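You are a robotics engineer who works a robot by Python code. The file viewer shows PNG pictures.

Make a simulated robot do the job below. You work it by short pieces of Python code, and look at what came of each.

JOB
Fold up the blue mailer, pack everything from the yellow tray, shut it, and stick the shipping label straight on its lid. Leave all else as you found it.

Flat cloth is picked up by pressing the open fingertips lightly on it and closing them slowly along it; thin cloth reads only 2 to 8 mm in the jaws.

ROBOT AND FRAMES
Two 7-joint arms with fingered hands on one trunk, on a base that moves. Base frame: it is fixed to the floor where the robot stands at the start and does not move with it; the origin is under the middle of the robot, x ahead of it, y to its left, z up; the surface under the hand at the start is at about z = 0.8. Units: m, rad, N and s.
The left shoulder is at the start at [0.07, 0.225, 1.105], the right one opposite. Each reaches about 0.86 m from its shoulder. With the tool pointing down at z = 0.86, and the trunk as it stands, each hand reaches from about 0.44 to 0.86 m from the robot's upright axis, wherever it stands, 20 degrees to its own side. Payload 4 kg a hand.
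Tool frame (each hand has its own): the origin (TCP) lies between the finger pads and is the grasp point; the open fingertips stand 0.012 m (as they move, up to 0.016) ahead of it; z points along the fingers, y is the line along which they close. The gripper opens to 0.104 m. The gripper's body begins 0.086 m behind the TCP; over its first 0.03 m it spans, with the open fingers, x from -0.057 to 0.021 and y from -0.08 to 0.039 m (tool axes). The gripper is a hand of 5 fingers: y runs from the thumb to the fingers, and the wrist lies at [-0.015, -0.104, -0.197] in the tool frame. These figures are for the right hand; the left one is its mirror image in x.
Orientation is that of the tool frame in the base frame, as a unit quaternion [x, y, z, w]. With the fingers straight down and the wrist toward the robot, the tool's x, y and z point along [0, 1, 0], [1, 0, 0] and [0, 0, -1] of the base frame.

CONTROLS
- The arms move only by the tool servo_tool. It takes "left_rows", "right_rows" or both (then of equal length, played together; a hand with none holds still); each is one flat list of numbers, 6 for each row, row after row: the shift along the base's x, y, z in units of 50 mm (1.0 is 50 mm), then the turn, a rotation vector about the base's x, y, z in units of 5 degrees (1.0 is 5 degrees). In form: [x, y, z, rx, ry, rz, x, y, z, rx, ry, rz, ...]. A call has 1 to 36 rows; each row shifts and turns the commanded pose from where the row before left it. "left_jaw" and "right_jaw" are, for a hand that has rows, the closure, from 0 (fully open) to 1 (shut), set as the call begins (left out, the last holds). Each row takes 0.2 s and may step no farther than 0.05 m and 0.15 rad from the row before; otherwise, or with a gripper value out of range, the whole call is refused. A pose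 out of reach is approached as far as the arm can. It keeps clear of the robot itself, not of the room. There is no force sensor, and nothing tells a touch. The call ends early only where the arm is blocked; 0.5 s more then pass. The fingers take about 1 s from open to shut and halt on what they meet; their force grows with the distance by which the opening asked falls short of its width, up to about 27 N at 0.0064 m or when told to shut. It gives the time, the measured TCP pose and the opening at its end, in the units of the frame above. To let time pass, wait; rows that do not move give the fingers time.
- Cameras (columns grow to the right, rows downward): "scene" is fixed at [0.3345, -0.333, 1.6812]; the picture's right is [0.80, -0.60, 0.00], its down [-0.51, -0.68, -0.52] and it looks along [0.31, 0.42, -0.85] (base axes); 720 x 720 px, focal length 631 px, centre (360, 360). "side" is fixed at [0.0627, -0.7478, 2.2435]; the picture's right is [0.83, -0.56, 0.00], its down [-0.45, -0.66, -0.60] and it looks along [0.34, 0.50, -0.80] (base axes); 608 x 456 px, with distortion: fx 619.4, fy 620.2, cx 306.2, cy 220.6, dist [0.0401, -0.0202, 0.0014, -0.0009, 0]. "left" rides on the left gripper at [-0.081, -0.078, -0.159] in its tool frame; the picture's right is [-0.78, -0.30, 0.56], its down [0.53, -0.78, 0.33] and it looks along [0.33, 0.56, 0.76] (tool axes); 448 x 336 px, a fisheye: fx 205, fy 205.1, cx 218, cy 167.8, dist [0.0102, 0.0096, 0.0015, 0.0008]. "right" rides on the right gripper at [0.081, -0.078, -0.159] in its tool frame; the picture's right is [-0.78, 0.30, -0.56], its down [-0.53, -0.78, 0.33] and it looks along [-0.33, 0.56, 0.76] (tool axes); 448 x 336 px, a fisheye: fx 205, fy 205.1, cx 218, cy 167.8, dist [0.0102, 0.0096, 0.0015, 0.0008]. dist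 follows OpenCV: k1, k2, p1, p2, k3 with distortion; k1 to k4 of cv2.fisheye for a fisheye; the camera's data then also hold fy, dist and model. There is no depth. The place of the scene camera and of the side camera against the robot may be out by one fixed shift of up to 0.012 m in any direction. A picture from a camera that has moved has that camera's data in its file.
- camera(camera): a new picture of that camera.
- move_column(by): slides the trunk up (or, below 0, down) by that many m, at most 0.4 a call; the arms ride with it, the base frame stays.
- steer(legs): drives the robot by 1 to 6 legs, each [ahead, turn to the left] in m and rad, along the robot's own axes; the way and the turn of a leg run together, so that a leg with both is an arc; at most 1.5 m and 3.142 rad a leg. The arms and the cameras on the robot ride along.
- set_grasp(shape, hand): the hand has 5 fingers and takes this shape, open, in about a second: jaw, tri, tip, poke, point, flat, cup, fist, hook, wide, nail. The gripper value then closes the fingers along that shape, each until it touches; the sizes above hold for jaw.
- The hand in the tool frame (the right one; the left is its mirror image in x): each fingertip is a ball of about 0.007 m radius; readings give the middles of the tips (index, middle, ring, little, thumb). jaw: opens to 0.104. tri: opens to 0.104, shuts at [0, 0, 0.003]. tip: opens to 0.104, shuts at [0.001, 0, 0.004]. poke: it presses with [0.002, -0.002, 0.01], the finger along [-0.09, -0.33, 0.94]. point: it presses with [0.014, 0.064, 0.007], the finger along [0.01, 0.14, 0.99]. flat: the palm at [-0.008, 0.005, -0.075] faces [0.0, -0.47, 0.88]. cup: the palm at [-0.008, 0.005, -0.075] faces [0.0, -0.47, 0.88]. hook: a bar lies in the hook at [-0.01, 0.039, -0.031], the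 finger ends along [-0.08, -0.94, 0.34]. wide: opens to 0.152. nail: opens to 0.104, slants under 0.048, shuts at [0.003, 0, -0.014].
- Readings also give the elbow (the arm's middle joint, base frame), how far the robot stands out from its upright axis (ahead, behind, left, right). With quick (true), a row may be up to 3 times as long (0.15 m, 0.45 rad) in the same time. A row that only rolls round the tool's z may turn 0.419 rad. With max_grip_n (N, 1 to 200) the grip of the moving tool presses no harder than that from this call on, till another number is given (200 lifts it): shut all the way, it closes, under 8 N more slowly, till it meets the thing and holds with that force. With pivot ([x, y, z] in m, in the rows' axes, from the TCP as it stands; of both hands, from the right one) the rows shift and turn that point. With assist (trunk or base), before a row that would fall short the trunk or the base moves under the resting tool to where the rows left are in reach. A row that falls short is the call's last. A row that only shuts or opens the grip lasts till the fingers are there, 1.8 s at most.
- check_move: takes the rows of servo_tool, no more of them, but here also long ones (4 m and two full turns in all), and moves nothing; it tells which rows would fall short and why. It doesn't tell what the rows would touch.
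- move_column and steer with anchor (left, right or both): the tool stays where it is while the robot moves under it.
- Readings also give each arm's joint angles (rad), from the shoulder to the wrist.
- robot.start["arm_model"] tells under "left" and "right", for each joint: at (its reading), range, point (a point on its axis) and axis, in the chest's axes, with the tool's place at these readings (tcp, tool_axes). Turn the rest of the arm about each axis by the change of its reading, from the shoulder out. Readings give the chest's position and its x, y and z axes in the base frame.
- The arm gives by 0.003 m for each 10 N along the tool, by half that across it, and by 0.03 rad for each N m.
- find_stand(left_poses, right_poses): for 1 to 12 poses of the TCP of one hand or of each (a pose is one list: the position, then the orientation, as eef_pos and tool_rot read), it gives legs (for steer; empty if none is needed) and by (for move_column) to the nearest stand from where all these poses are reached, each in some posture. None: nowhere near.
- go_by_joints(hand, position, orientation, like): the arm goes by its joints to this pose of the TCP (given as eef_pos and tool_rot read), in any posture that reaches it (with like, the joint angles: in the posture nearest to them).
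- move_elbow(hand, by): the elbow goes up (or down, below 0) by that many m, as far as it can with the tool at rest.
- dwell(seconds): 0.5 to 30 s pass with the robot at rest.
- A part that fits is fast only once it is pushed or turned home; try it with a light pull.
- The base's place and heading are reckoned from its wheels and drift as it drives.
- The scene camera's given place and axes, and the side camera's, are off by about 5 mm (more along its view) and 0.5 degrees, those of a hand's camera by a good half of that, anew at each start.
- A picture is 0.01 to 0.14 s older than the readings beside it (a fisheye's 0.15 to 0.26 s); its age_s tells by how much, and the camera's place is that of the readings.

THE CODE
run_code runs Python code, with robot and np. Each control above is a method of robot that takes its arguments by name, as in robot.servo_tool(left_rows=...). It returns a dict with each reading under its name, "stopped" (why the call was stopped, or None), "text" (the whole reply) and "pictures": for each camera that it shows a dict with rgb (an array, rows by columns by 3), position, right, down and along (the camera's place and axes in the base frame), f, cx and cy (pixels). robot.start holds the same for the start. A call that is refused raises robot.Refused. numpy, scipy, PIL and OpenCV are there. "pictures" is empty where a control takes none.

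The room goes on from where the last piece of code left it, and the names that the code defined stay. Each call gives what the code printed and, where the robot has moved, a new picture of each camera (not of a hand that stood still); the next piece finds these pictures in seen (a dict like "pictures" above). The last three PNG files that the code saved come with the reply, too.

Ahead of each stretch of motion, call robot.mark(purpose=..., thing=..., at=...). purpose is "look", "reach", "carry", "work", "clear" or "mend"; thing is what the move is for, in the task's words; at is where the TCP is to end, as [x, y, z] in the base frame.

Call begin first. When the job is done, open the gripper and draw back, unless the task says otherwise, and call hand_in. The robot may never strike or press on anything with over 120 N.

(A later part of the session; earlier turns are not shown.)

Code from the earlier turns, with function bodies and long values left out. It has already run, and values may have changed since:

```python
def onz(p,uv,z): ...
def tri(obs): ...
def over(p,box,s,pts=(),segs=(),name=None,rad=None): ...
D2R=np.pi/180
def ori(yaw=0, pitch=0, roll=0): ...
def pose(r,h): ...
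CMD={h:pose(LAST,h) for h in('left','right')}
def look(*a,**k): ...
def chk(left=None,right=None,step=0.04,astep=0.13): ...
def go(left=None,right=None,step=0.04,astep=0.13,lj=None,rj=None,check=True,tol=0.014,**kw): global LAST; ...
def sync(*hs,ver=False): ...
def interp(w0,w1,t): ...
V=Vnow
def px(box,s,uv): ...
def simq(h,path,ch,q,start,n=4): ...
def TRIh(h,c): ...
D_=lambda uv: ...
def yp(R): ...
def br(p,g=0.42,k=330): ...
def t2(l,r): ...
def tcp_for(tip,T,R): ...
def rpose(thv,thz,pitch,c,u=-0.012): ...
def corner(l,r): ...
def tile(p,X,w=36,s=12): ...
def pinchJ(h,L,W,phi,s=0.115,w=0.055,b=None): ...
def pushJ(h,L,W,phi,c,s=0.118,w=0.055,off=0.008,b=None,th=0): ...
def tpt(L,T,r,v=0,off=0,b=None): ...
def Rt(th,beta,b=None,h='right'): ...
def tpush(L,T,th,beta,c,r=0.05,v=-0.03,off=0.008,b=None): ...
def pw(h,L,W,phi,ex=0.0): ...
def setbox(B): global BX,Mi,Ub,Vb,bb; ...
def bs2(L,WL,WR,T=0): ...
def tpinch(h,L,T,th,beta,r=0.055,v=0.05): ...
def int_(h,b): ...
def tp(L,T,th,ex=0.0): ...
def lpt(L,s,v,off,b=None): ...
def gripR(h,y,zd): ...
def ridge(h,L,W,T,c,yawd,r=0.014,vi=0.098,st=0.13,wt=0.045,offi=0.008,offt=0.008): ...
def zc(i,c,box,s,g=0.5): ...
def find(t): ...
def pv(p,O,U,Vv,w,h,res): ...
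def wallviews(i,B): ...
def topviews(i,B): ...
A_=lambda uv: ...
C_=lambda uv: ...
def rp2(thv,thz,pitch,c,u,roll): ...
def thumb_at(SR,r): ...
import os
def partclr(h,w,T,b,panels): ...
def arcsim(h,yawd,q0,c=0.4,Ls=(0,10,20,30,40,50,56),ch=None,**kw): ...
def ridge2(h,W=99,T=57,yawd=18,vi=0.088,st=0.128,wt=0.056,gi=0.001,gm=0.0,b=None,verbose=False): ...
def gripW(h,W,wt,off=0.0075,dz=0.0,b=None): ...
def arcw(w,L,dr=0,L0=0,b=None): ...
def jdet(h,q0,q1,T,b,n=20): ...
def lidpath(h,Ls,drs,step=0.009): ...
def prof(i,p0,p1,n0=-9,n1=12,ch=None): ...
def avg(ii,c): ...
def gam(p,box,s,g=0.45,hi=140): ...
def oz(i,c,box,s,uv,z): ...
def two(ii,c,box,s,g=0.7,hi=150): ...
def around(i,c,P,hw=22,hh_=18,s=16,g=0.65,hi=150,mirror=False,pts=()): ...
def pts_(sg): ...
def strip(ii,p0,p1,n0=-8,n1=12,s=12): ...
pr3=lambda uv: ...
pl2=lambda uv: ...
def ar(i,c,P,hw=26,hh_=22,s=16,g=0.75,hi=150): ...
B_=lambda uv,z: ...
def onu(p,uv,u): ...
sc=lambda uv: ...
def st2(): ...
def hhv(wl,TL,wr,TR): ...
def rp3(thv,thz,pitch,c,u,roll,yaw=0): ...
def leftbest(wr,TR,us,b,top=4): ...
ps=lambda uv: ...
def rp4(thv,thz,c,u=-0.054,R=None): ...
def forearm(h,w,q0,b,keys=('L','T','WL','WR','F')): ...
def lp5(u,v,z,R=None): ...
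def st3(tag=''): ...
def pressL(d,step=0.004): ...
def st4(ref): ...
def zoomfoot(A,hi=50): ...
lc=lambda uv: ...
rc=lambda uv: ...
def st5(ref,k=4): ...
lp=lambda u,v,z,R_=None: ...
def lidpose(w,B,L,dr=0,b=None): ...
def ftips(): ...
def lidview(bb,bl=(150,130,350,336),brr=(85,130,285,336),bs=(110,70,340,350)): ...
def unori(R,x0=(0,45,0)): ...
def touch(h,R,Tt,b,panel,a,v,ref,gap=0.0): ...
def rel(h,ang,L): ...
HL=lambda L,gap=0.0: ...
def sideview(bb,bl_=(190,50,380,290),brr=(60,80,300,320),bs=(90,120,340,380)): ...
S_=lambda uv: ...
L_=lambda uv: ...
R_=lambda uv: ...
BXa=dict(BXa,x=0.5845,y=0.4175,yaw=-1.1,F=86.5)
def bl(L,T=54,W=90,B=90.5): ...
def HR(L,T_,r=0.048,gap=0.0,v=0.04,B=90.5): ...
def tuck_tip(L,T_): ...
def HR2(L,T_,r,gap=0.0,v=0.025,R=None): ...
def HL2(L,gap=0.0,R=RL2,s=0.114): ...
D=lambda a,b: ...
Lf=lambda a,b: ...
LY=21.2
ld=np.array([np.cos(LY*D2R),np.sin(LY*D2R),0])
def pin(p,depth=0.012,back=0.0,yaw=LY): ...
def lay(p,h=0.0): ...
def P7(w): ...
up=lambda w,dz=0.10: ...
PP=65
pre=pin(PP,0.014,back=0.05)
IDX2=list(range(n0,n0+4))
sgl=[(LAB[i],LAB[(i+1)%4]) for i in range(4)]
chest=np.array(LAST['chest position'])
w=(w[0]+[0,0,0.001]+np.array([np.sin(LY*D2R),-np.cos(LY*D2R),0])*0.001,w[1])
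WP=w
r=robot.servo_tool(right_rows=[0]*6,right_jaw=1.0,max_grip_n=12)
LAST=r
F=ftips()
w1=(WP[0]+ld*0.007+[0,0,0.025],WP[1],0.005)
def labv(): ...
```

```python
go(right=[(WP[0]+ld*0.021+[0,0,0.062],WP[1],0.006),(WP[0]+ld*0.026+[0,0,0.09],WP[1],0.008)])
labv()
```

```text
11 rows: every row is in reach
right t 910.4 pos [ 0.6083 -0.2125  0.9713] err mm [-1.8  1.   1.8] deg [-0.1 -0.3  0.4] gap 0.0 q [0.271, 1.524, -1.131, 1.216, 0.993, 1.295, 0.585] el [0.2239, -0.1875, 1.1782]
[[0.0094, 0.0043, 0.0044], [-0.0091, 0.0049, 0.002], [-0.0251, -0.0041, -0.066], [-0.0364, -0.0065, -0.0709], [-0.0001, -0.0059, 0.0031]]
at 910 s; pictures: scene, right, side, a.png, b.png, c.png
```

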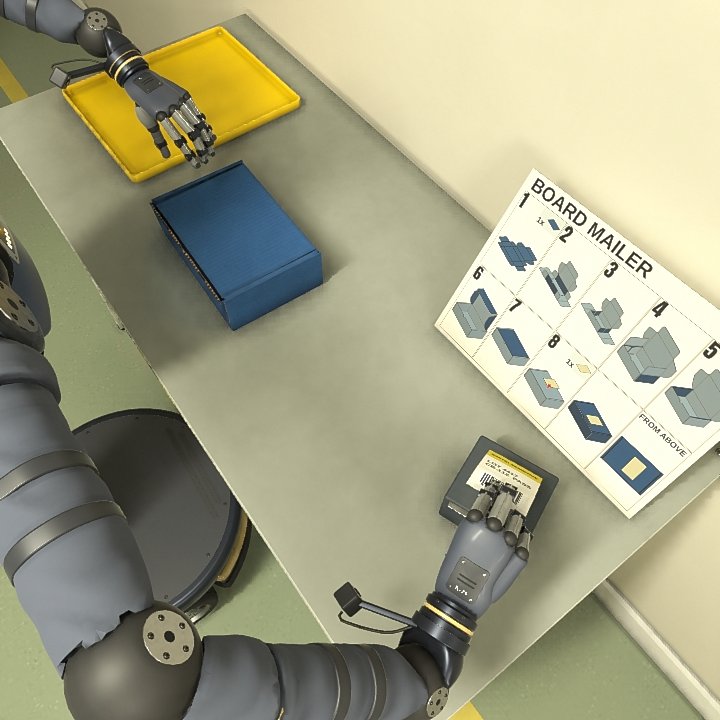

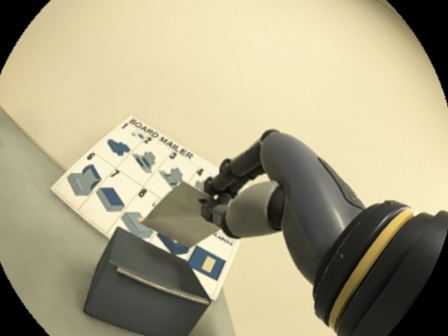

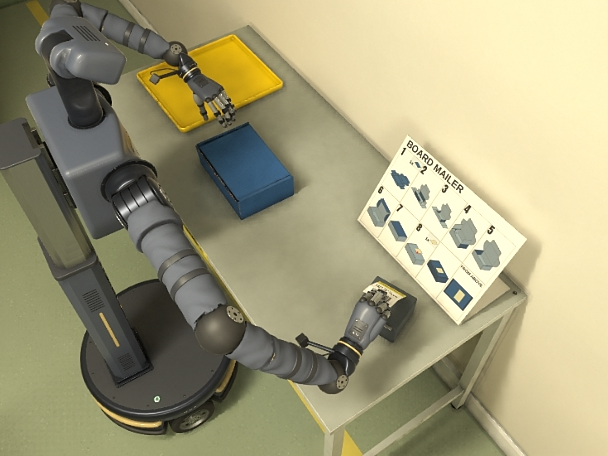

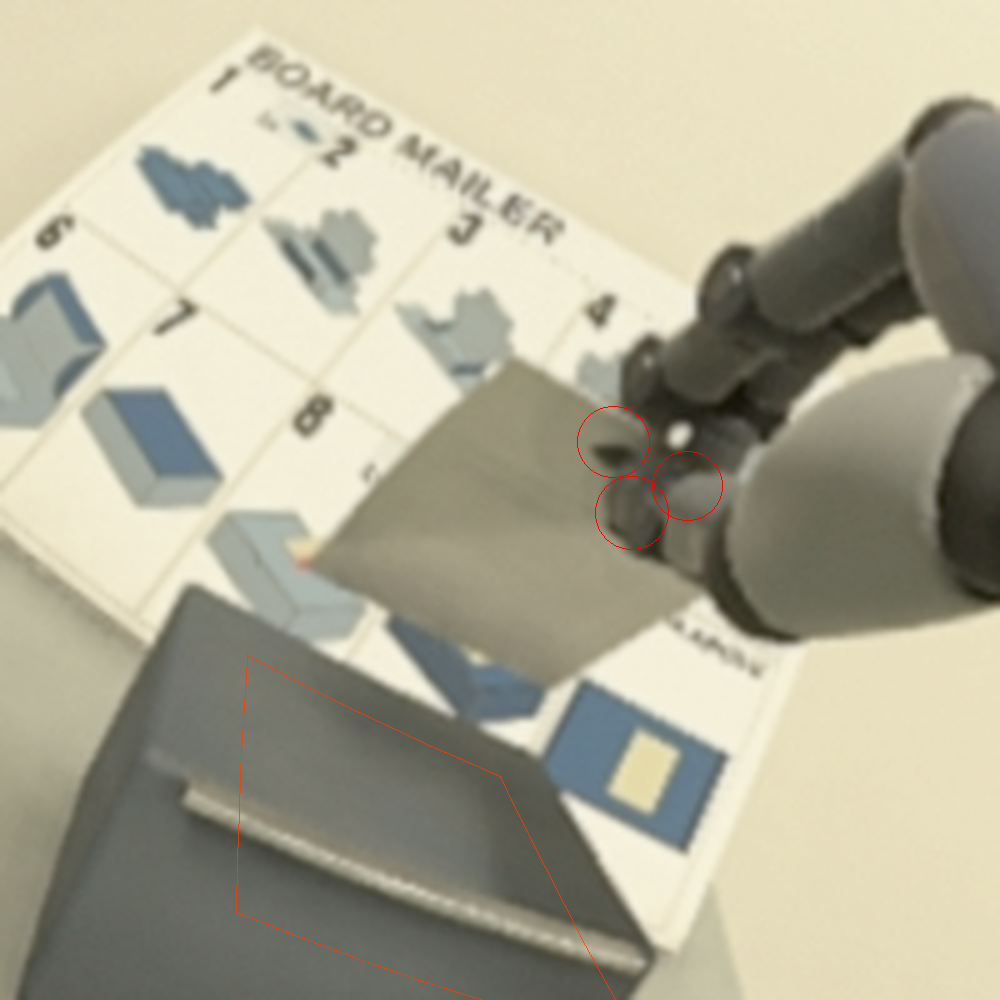

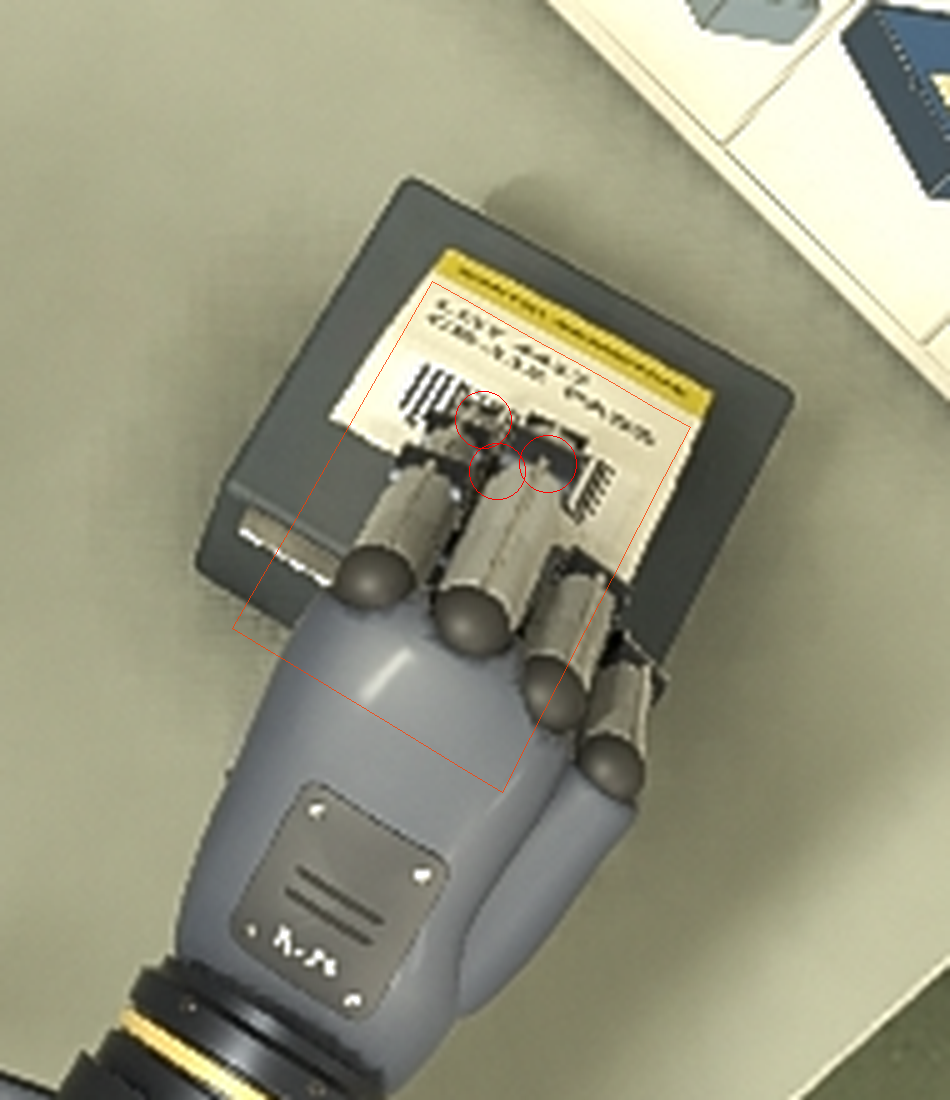

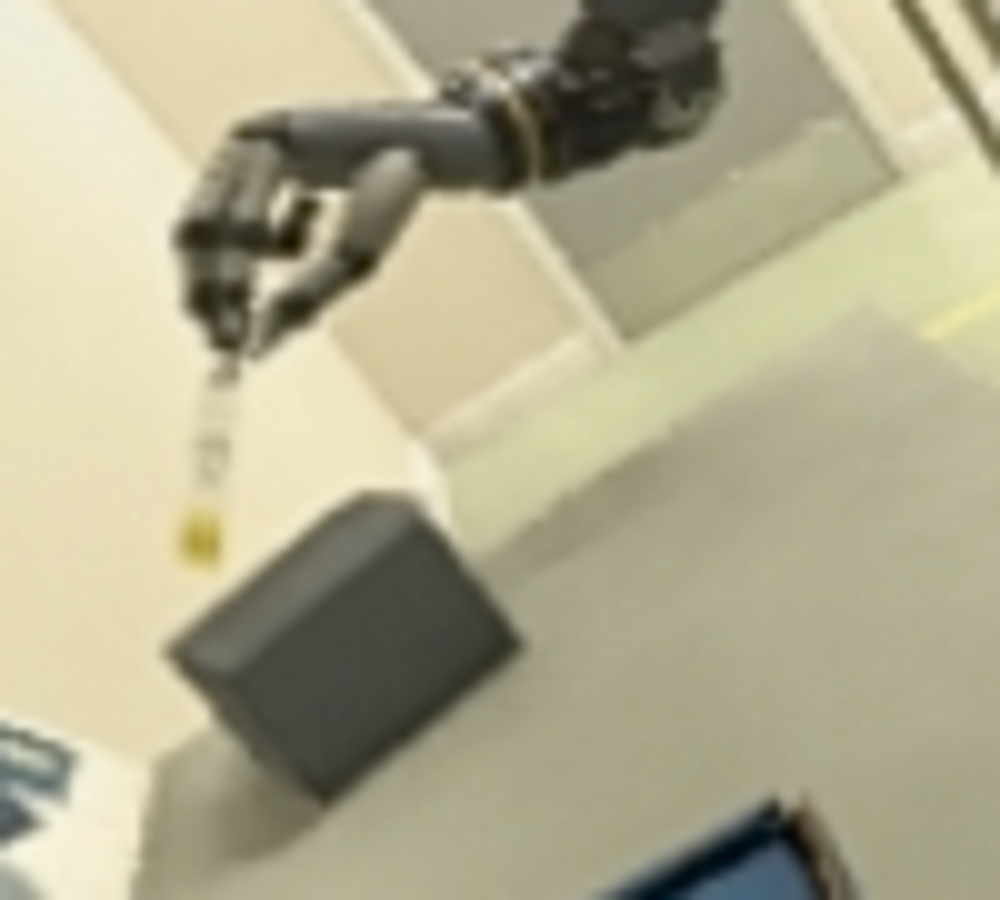

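```python
S=lambda a,b:px((400,400),5,(a,b)); Rr=lambda a,b:px((80,110),5,(a,b))
X,R=pose(LAST,'right'); out={}
for n,a,b in (('BL',S(447,248),Rr(304,568)),('BR',S(714,389),Rr(548,690)),('FL',S(330,419),Rr(516,356))):
    P,e=tri([(V['scene'],a),(V['right'],b)]); out[n]=P; print(n,np.round(P,4),np.round(e,1).tolist(),'tool',np.round(R.T@(P-X),4))
d=out['BL']-out['BR']; print('edge len',np.linalg.norm(d),'yaw',np.degrees(np.arctan2(d[1],d[0]))-90,'roll',np.degrees(np.arcsin(d[2]/np.linalg.norm(d))))
d=out['BL']-out['FL']; print('side len',np.linalg.norm(d),'yaw',np.degrees(np.arctan2(d[1],d[0])),'slope',np.degrees(np.arcsin(d[2]/np.linalg.norm(d))))
LT={n:R.T@(P-X) for n,P in out.items()}
# lid pose from the unobstructed pictures
Ps2=avg(IDX2,'scene'); Pl2=avg(IDX2,'left')
S2=lambda a,b:px((140,150),8,(a,b)); L2=lambda a,b:px((220,115),8,(a,b))
for n,a,b in (('lidFL',S2(128,440),L2(908,978)),('lidFR',S2(655,1182),L2(683,124)),('lidBR',S2(1408,792),L2(158,361))):
    P,e=tri([(Ps2,a),(Pl2,b)]); print(n,np.round(P,4),np.round(e,1).tolist())
for n,a in (('FLb',None),('FRb',S2(748,1450)),('BRb',S2(1466,1068))):
    if a: print(n,np.round(onz(Ps2,a,0.7995),4))
for n,a in (('wallFL',S2(92,397)),('wallBL',S2(815,74)),('wallBR',S2(1447,818)),('wallFR',S2(678,1217))): print(n,np.round(onz(Ps2,a,0.888),4))
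print(BXa)
```

```text
BL [ 0.6651 -0.1513  0.9062] [[0.3, 0.2], [-0.3, -0.2]] tool [ 0.0362 -0.0274  0.0957]
BR [ 0.6948 -0.221   0.9061] [[-0.2, -0.3], [0.2, 0.2]] tool [-0.0395 -0.0268  0.0976]
FL [ 0.5825 -0.1822  0.9762] [[0.1, 0.1], [-0.1, -0.1]] tool [ 0.0377 -0.0008 -0.0138]
edge len 0.07576223576270576 yaw 23.08088645442625 roll 0.06593813045024124
side len 0.11260717003634556 yaw 20.502405039232293 slope -38.42859465409494
lidFL [0.5173 0.5455 0.8795] [[1.0, -0.6], [1.4, -0.3]]
lidFR [0.5092 0.2991 0.8807] [[0.9, -0.5], [0.7, -0.2]]
lidBR [0.6835 0.2921 0.8855] [[-0.1, 0.1], [-0.1, 0.0]]
FRb [0.5069 0.2878 0.7995]
BRb [0.6879 0.2834 0.7995]
wallFL [0.5127 0.5526 0.888 ]
wallBL [0.6935 0.5494 0.888 ]
wallBR [0.6852 0.2797 0.888 ]
wallFR [0.5052 0.2833 0.888 ]
{'x': 0.6013223132406589, 'y': 0.4205202865909784, 'yaw': -2.1472157432288297, 'z': 0.801, 'F': 86.5, 'B': 92, 'L': 4.396349878938947, 'T': 57.59365660839165, 'WR': 57.68055680872621, 'WL': 56.60908779138345, 'EFR': 90, 'EFL': 92, 'EBR': 90, 'EBL': 95, 'SR': 90, 'SL': 91, 'IR': 180, 'IL': 180, 'tilt': 0, 'rx': 0, 'ry': 0}
at 910 s; pictures: none, as the robot has not moved
```

```python
by=-1.7; ub=np.array([np.cos(by*D2R),np.sin(by*D2R),0]); vb=np.array([-ub[1],ub[0],0]); CL=np.array([0.600,0.4178,0.8828]); ZS=0.029
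def lidp(u,v,h=0.0): return CL+ub*u+vb*v+np.array([0,0,ZS*u+h])
TGT=np.array([lidp(0.0575,0.0185),lidp(0.0575,-0.0585),lidp(-0.0575,-0.0585),lidp(-0.0575,0.0185)])
sgt=[(TGT[i],TGT[(i+1)%4]) for i in range(4)]
FE=(LT['BL']+LT['BR'])/2
def layp(p,h,yaw=by-0.5,u=0.0575,roll=0): R=ori(yaw,p,roll); return (lidp(u,-0.02,h)-R@FE,R)
qn=np.array(LAST['right_joint angles'])
for p in (65,72):
    route=[(np.array([0.575,0.0,1.0]),ori(14,66,0)),(np.array([0.565,0.25,1.0]),ori(4,(66+p)/2,0)),layp(p,0.03),layp(p,0.0),(layp(p,0)[0]+[-0.008,0,-0.025],layp(p,0)[1]),(layp(p,0)[0]+[-0.06,0,-0.02],layp(p,0)[1])]
    chk(right=route)
    for (q,e,el),w in zip(simq('right',route,chest,qn,CMD['right'],6),route): print(np.round(w[0],3),np.round(q,2),round(e*1e3,1),np.round(el,3))
Rf=ori(-88,16,0); tip=np.array([-0.01,0.105,-0.019])
pf=[(lidp(0.05,-0.02,0.05)-Rf@tip,Rf),(lidp(0.05,-0.02,0.0)-Rf@tip,Rf),(lidp(-0.055,-0.02,0.0)-Rf@tip,Rf)]
chk(left=pf)
for (q,e,el),w in zip(simq('left',pf,chest,LAST['left_joint angles'],CMD['left'],6),pf): print(np.round(w[0],3),np.round(q,2),round(e*1e3,1),np.round(el,3))
```

```text
21 rows: every row is in reach
[0.575 0.    1.   ] [ 0.23  1.69 -1.25  2.16  1.48  1.19 -0.34] 0.0 [ 0.212 -0.186  1.23 ]
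[0.565 0.25  1.   ] [ 0.24  0.81 -1.32  2.42  1.79  1.3  -1.61] 0.0 [ 0.278 -0.084  0.975]
[0.581 0.401 0.98 ] [ 0.26  0.19 -1.39  2.03  1.7   1.42 -1.85] 0.0 [0.311 0.097 0.893]
[0.581 0.401 0.95 ] [ 0.25  0.21 -1.41  1.95  1.67  1.42 -1.75] 0.0 [0.306 0.092 0.893]
[0.573 0.401 0.925] [ 0.22  0.22 -1.43  1.89  1.63  1.43 -1.68] 0.0 [0.298 0.089 0.892]
[0.521 0.401 0.93 ] [ 0.15  0.23 -1.51  1.96  1.53  1.5  -1.73] 0.0 [0.271 0.087 0.887]
21 rows: every row is in reach
[0.575 0.    1.   ] [ 0.23  1.69 -1.25  2.16  1.48  1.19 -0.34] 0.0 [ 0.212 -0.186  1.23 ]
[0.565 0.25  1.   ] [ 0.23  0.8  -1.32  2.38  1.7   1.29 -1.55] 0.0 [ 0.274 -0.083  0.973]
[0.573 0.401 0.97 ] [ 0.23  0.21 -1.41  1.94  1.53  1.4  -1.72] 0.0 [0.3   0.091 0.892]
[0.573 0.401 0.94 ] [ 0.22  0.22 -1.43  1.85  1.5   1.42 -1.62] 0.0 [0.297 0.089 0.891]
[0.565 0.401 0.915] [ 0.2   0.22 -1.45  1.78  1.46  1.45 -1.55] 0.0 [0.29  0.089 0.89 ]
[0.513 0.401 0.92 ] [ 0.12  0.23 -1.52  1.85  1.37  1.51 -1.6 ] 0.0 [0.263 0.085 0.886]
8 rows: every row is in reach
[0.656 0.492 0.887] [ 1.53  0.93 -2.03  1.7  -0.55  0.61  1.64] 0.0 [0.467 0.838 1.192]
[0.656 0.492 0.837] [ 1.39  0.89 -1.99  1.61 -0.52  0.59  1.52] 0.0 [0.473 0.828 1.162]
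[0.551 0.495 0.834] [ 1.43  1.07 -2.15  1.98 -0.65  0.36  1.58] 0.0 [0.428 0.866 1.175]
at 910 s; pictures: scene, side
```

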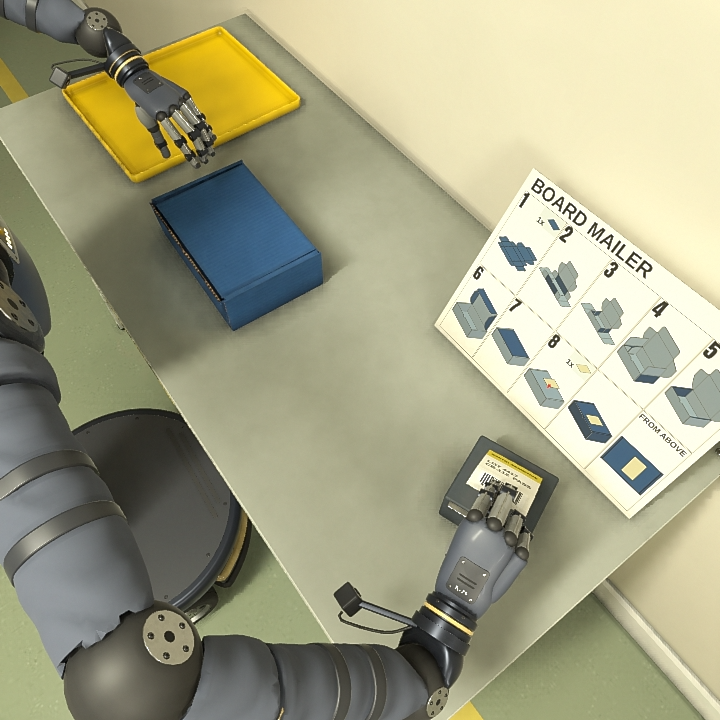

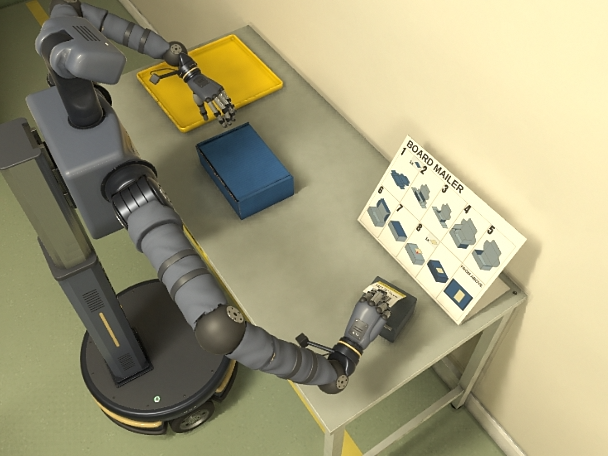

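```python
robot.mark(purpose='reach',thing='shipping label (left hand gets ready to press it on the lid)',at=[float(x) for x in pf[0][0]])
cr=CMD['right']
LAST=robot.set_grasp(shape='flat',hand='left'); sync(); print(LAST['left_fingertips'],LAST['right_fingertips'],CMD['right'][0]-cr[0])
look(); look(); F=ftips()
over(V['scene'],(60,20,290,250),4.5,F['left'],(),'a.png',rad=.007); over(br(V['left'],0.7,255),(0,0,448,336),3,F['left'],sgt,'b.png',rad=.007); over(V['side'],(130,10,300,180),6,F['left'],(),'c.png',rad=.007)
```

```text
[[-0.0105, 0.094, -0.0215], [0.0112, 0.1029, -0.0148], [0.0323, 0.0897, -0.0169], [0.0528, 0.0711, -0.0313], [-0.0454, 0.0513, -0.0447]] [[0.0094, 0.0043, 0.0044], [-0.0091, 0.0049, 0.002], [-0.0251, -0.0041, -0.066], [-0.0364, -0.0065, -0.0709], [-0.0001, -0.0059, 0.0031]] [0.001  0.0001 0.0005]
at 911 s; pictures: scene, side, a.png, b.png, c.png
```

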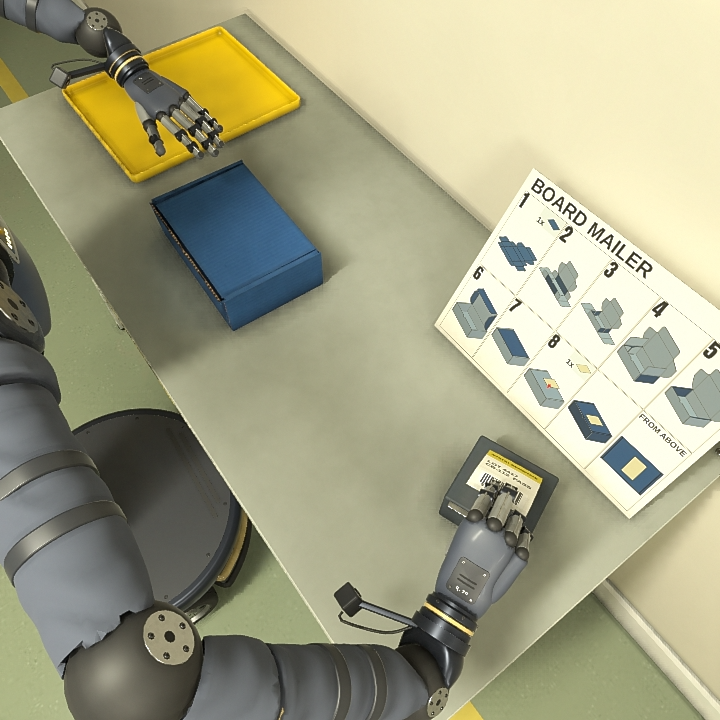

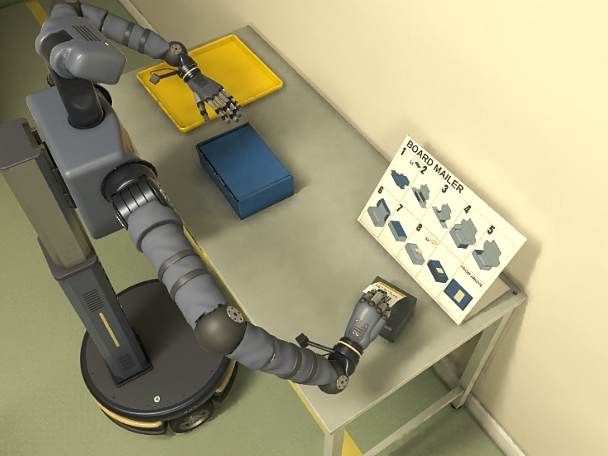

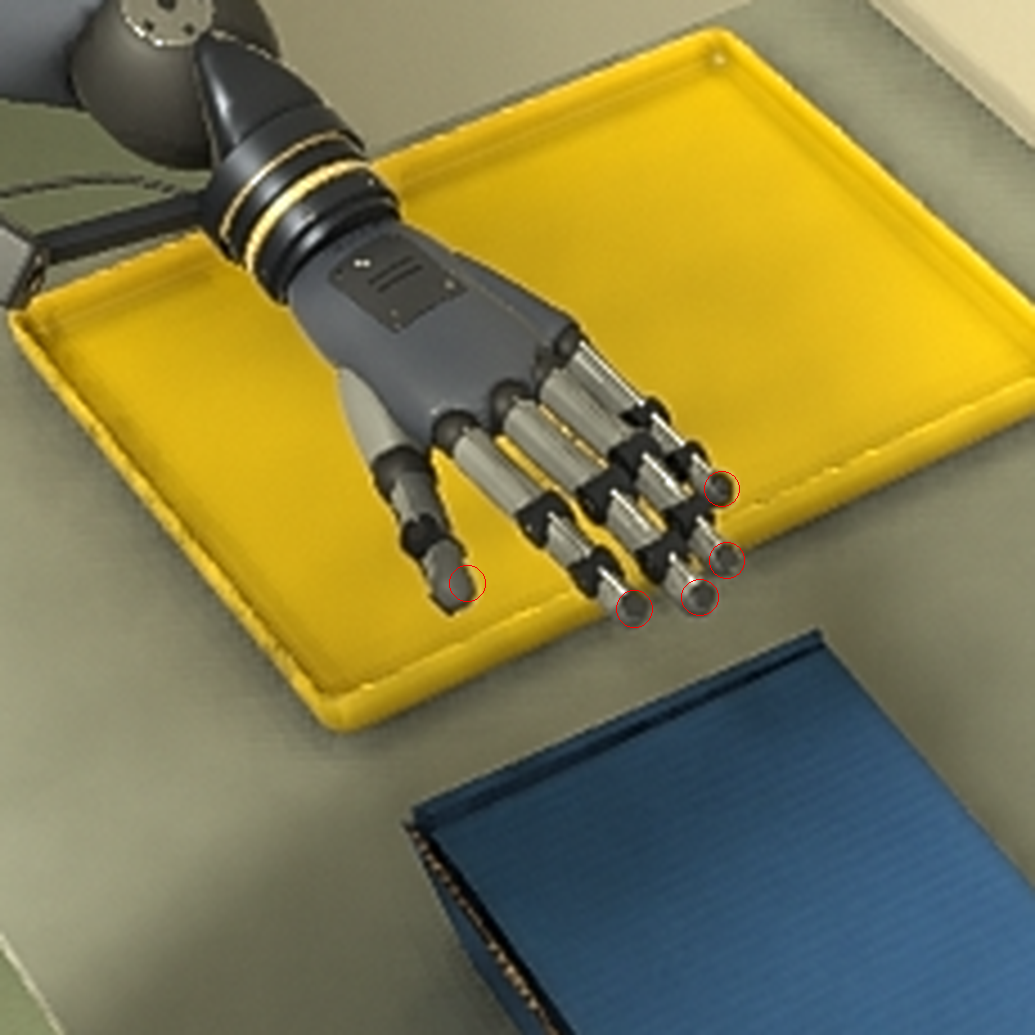

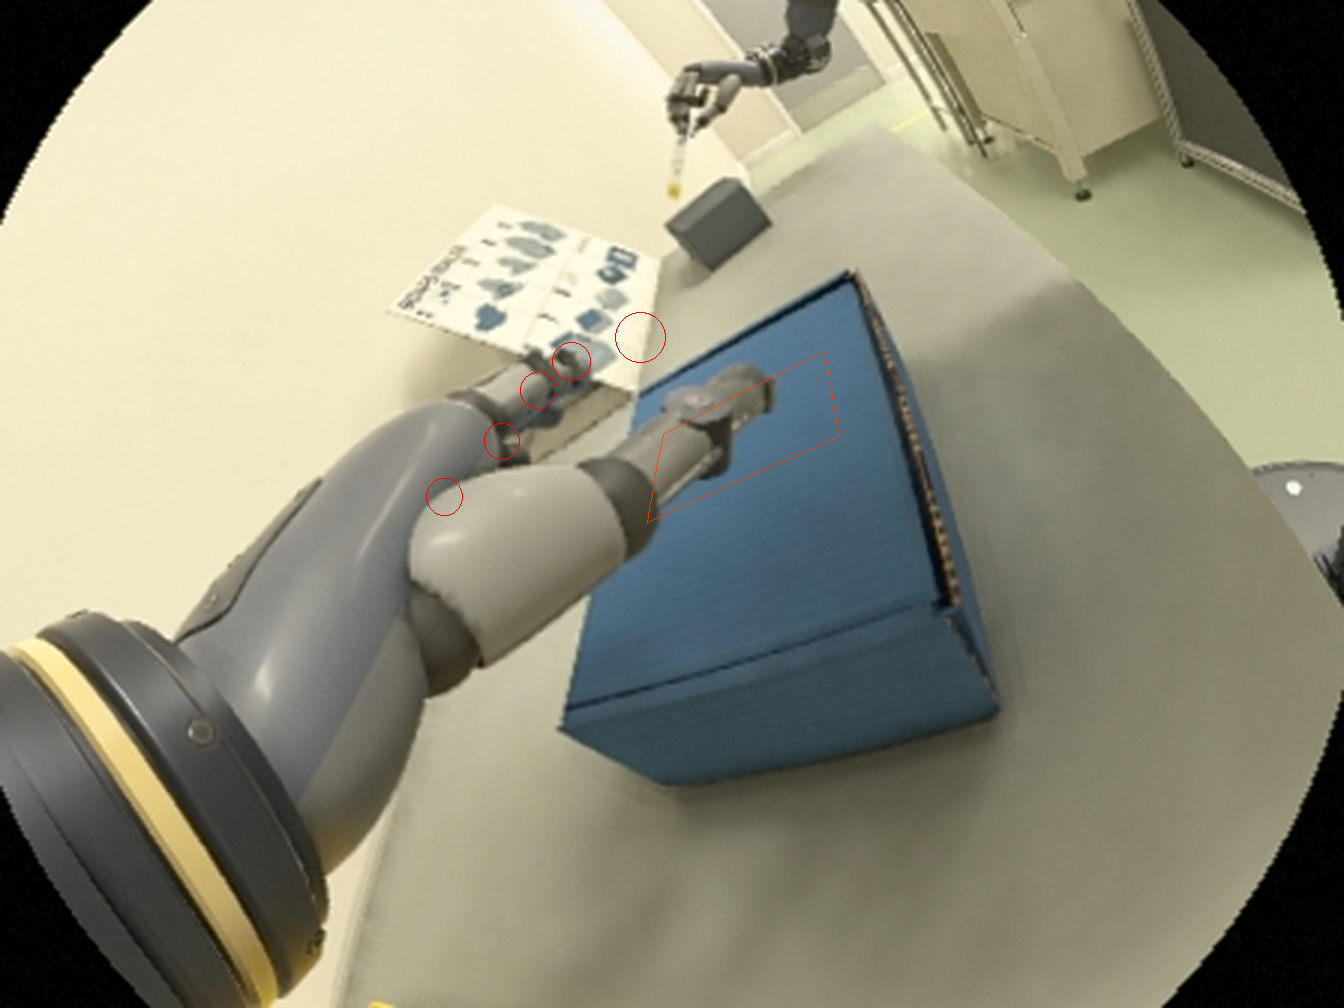

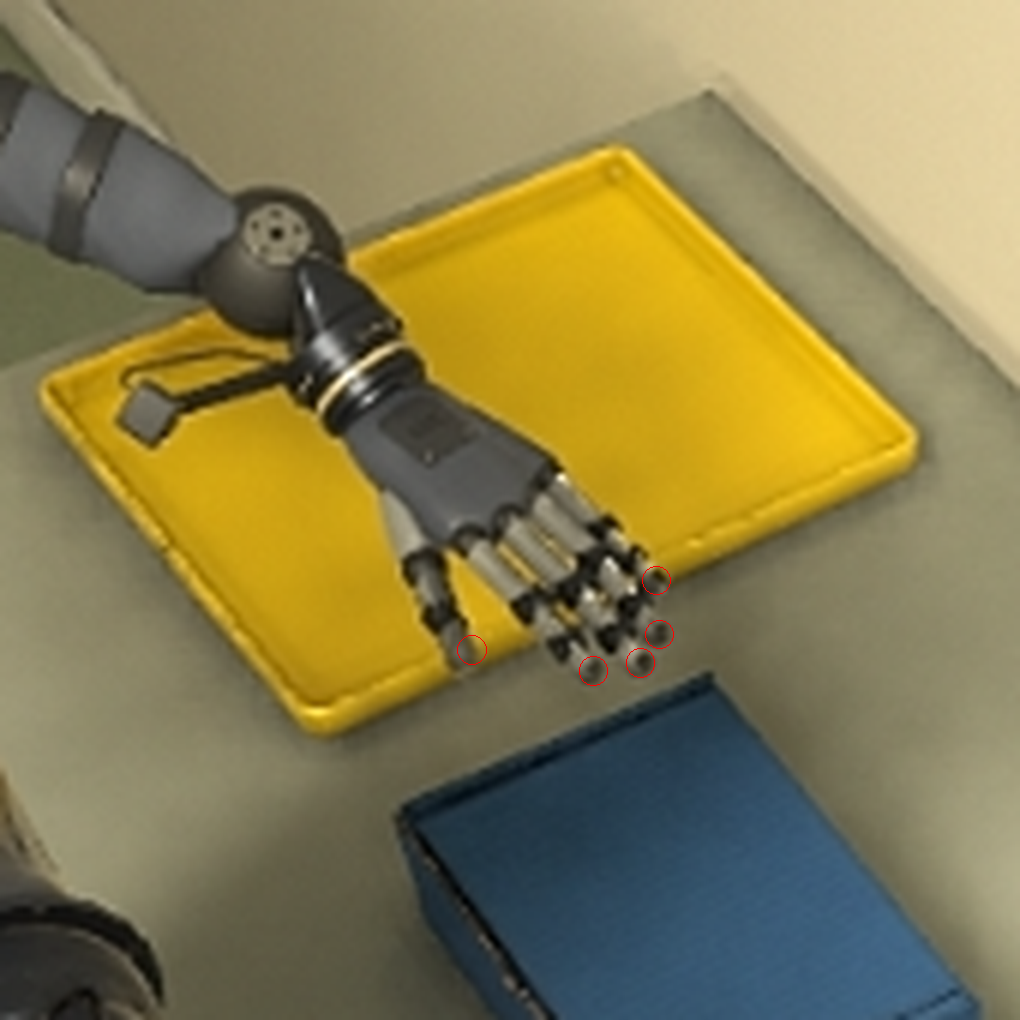

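```python
FT=np.array(LAST['left_fingertips'])
for r_ in (0,-6,-10,6,10):
    R=ori(-92,12,r_); d=(FT-FT[0])@R.T; print(r_,np.round(d[:,2]-ZS*d[:,0],4),np.round(d[4,:2],3))
PL=72
route=[(np.array([0.61,-0.08,1.0]),ori(17,66,0),0.035),(np.array([0.595,0.22,0.995]),ori(5,69,0),0.045),(layp(PL,0.035)[0]+[0.003,-0.05,0.005],ori(by+1,71,0),0.04),(*layp(PL,0.025),0.02)]
chk(right=route)
```

```text
0 [ 0.     -0.0053 -0.0066  0.003   0.0148] [-0.033  0.048]
-6 [ 0.     -0.0075 -0.0111 -0.0037  0.0183] [-0.032  0.048]
-10 [ 0.     -0.009  -0.0139 -0.0081  0.0205] [-0.03   0.048]
6 [ 0.     -0.003  -0.0021  0.0096  0.0111] [-0.035  0.048]
10 [ 0.     -0.0015  0.0009  0.0139  0.0086] [-0.035  0.048]
18 rows: every row is in reach
at 911 s; pictures: scene, side
```

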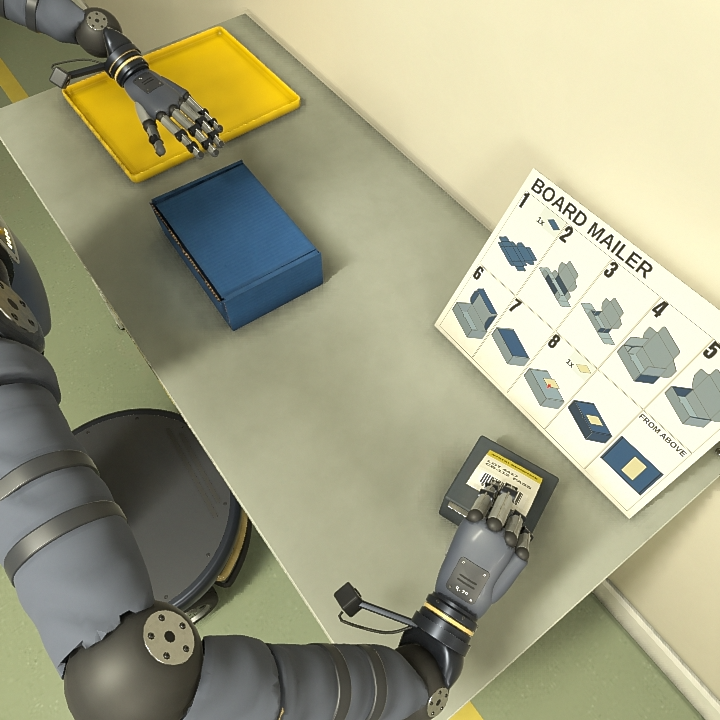

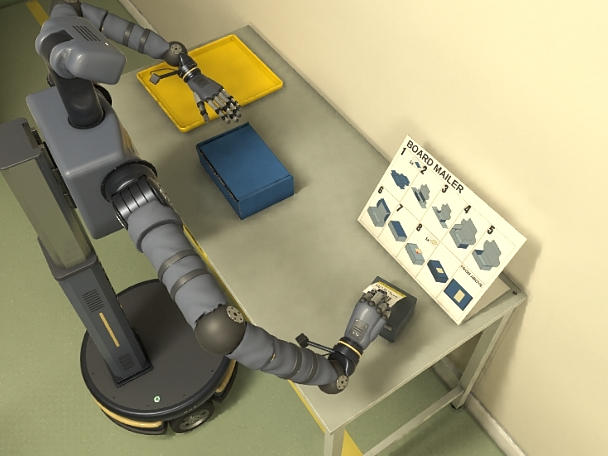

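```python
RF=ori(-92,13,10)
def HF(u,v,h,R=RF): return (lidp(u,v,h+0.007)-R@FT[0],R)
wl=HF(0.05,0.045,0.05)
pl=[interp(CMD['left'],wl,0.35),interp(CMD['left'],wl,0.85),wl]
print(chk(left=pl+[HF(0.047,-0.02,0),HF(-0.05,-0.02,0)]))
for (q,e,el) in simq('left',pl+[HF(0.047,-0.02,0),HF(-0.05,-0.02,0)],chest,LAST['left_joint angles'],CMD['left'],4): print(np.round(q,2),round(e*1e3,1),np.round(el,3))
robot.mark(purpose='carry',thing='shipping label',at=[float(x) for x in layp(PL,0)[0]])
go(left=pl,right=route)
print(LAST['left_fingertips'],LAST['right_fingertips'])
def lv2(sb=(140,130,340,330),lb=(170,50,330,210),rb=(90,120,290,320)):
    look(); look(); F=ftips(); Tt=np.vstack([F['left'],F['right'][[0,1,4]]])
    over(br(V['scene'],0.8,255),sb,6,Tt,sgt,'a.png',rad=.007); over(br(V['left'],0.7,255),lb,7,Tt,sgt,'b.png',rad=.007); over(br(V['right'],0.7,255),rb,5.5,Tt,sgt,'c.png',rad=.007)
lv2()
```

```text
10 rows: every row is in reach
True
[ 1.62  1.25 -2.05  1.92 -0.6   0.6   1.62] 0.0 [0.381 0.895 1.206]
[ 1.59  1.1  -2.02  1.76 -0.62  0.65  1.53] 0.0 [0.425 0.871 1.204]
[ 1.58  1.05 -2.02  1.71 -0.62  0.67  1.5 ] 0.0 [0.437 0.862 1.202]
[ 1.47  0.88 -2.03  1.69 -0.64  0.48  1.51] 0.0 [0.477 0.827 1.178]
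[ 1.58  1.02 -2.25  2.03 -0.78  0.25  1.61] 0.0 [0.444 0.857 1.198]
18 rows: every row is in reach
left t 915.5 pos [0.6723 0.5482 0.9013] err mm [ 0.3  0.8 -0.3] deg [-0.1 -0.1  0.4] gap 0.0961 q [1.567, 1.059, -2.005, 1.709, -0.632, 0.674, 1.499] el [0.4379, 0.865, 1.203]
right t 915.5 pos [0.5739 0.3999 0.9647] err mm [ 0.4 -1.1 -0.4] deg [-0.2  0.2  0.4] gap 0.0 q [0.218, 0.216, -1.4, 1.936, 1.525, 1.377, -1.703] el [0.2948, 0.0864, 0.8933]
[[-0.0116, 0.0972, -0.0238], [0.0107, 0.1063, -0.0183], [0.0326, 0.097, -0.0243], [0.0549, 0.0743, -0.0357], [-0.0392, 0.0564, -0.0468]] [[0.0081, 0.0038, 0.0039], [-0.0096, 0.0047, 0.0043], [-0.0251, -0.0041, -0.066], [-0.0364, -0.0065, -0.0709], [-0.0001, -0.0059, 0.0031]]
at 915 s; pictures: scene, right, left, side, a.png, b.png, c.png
```

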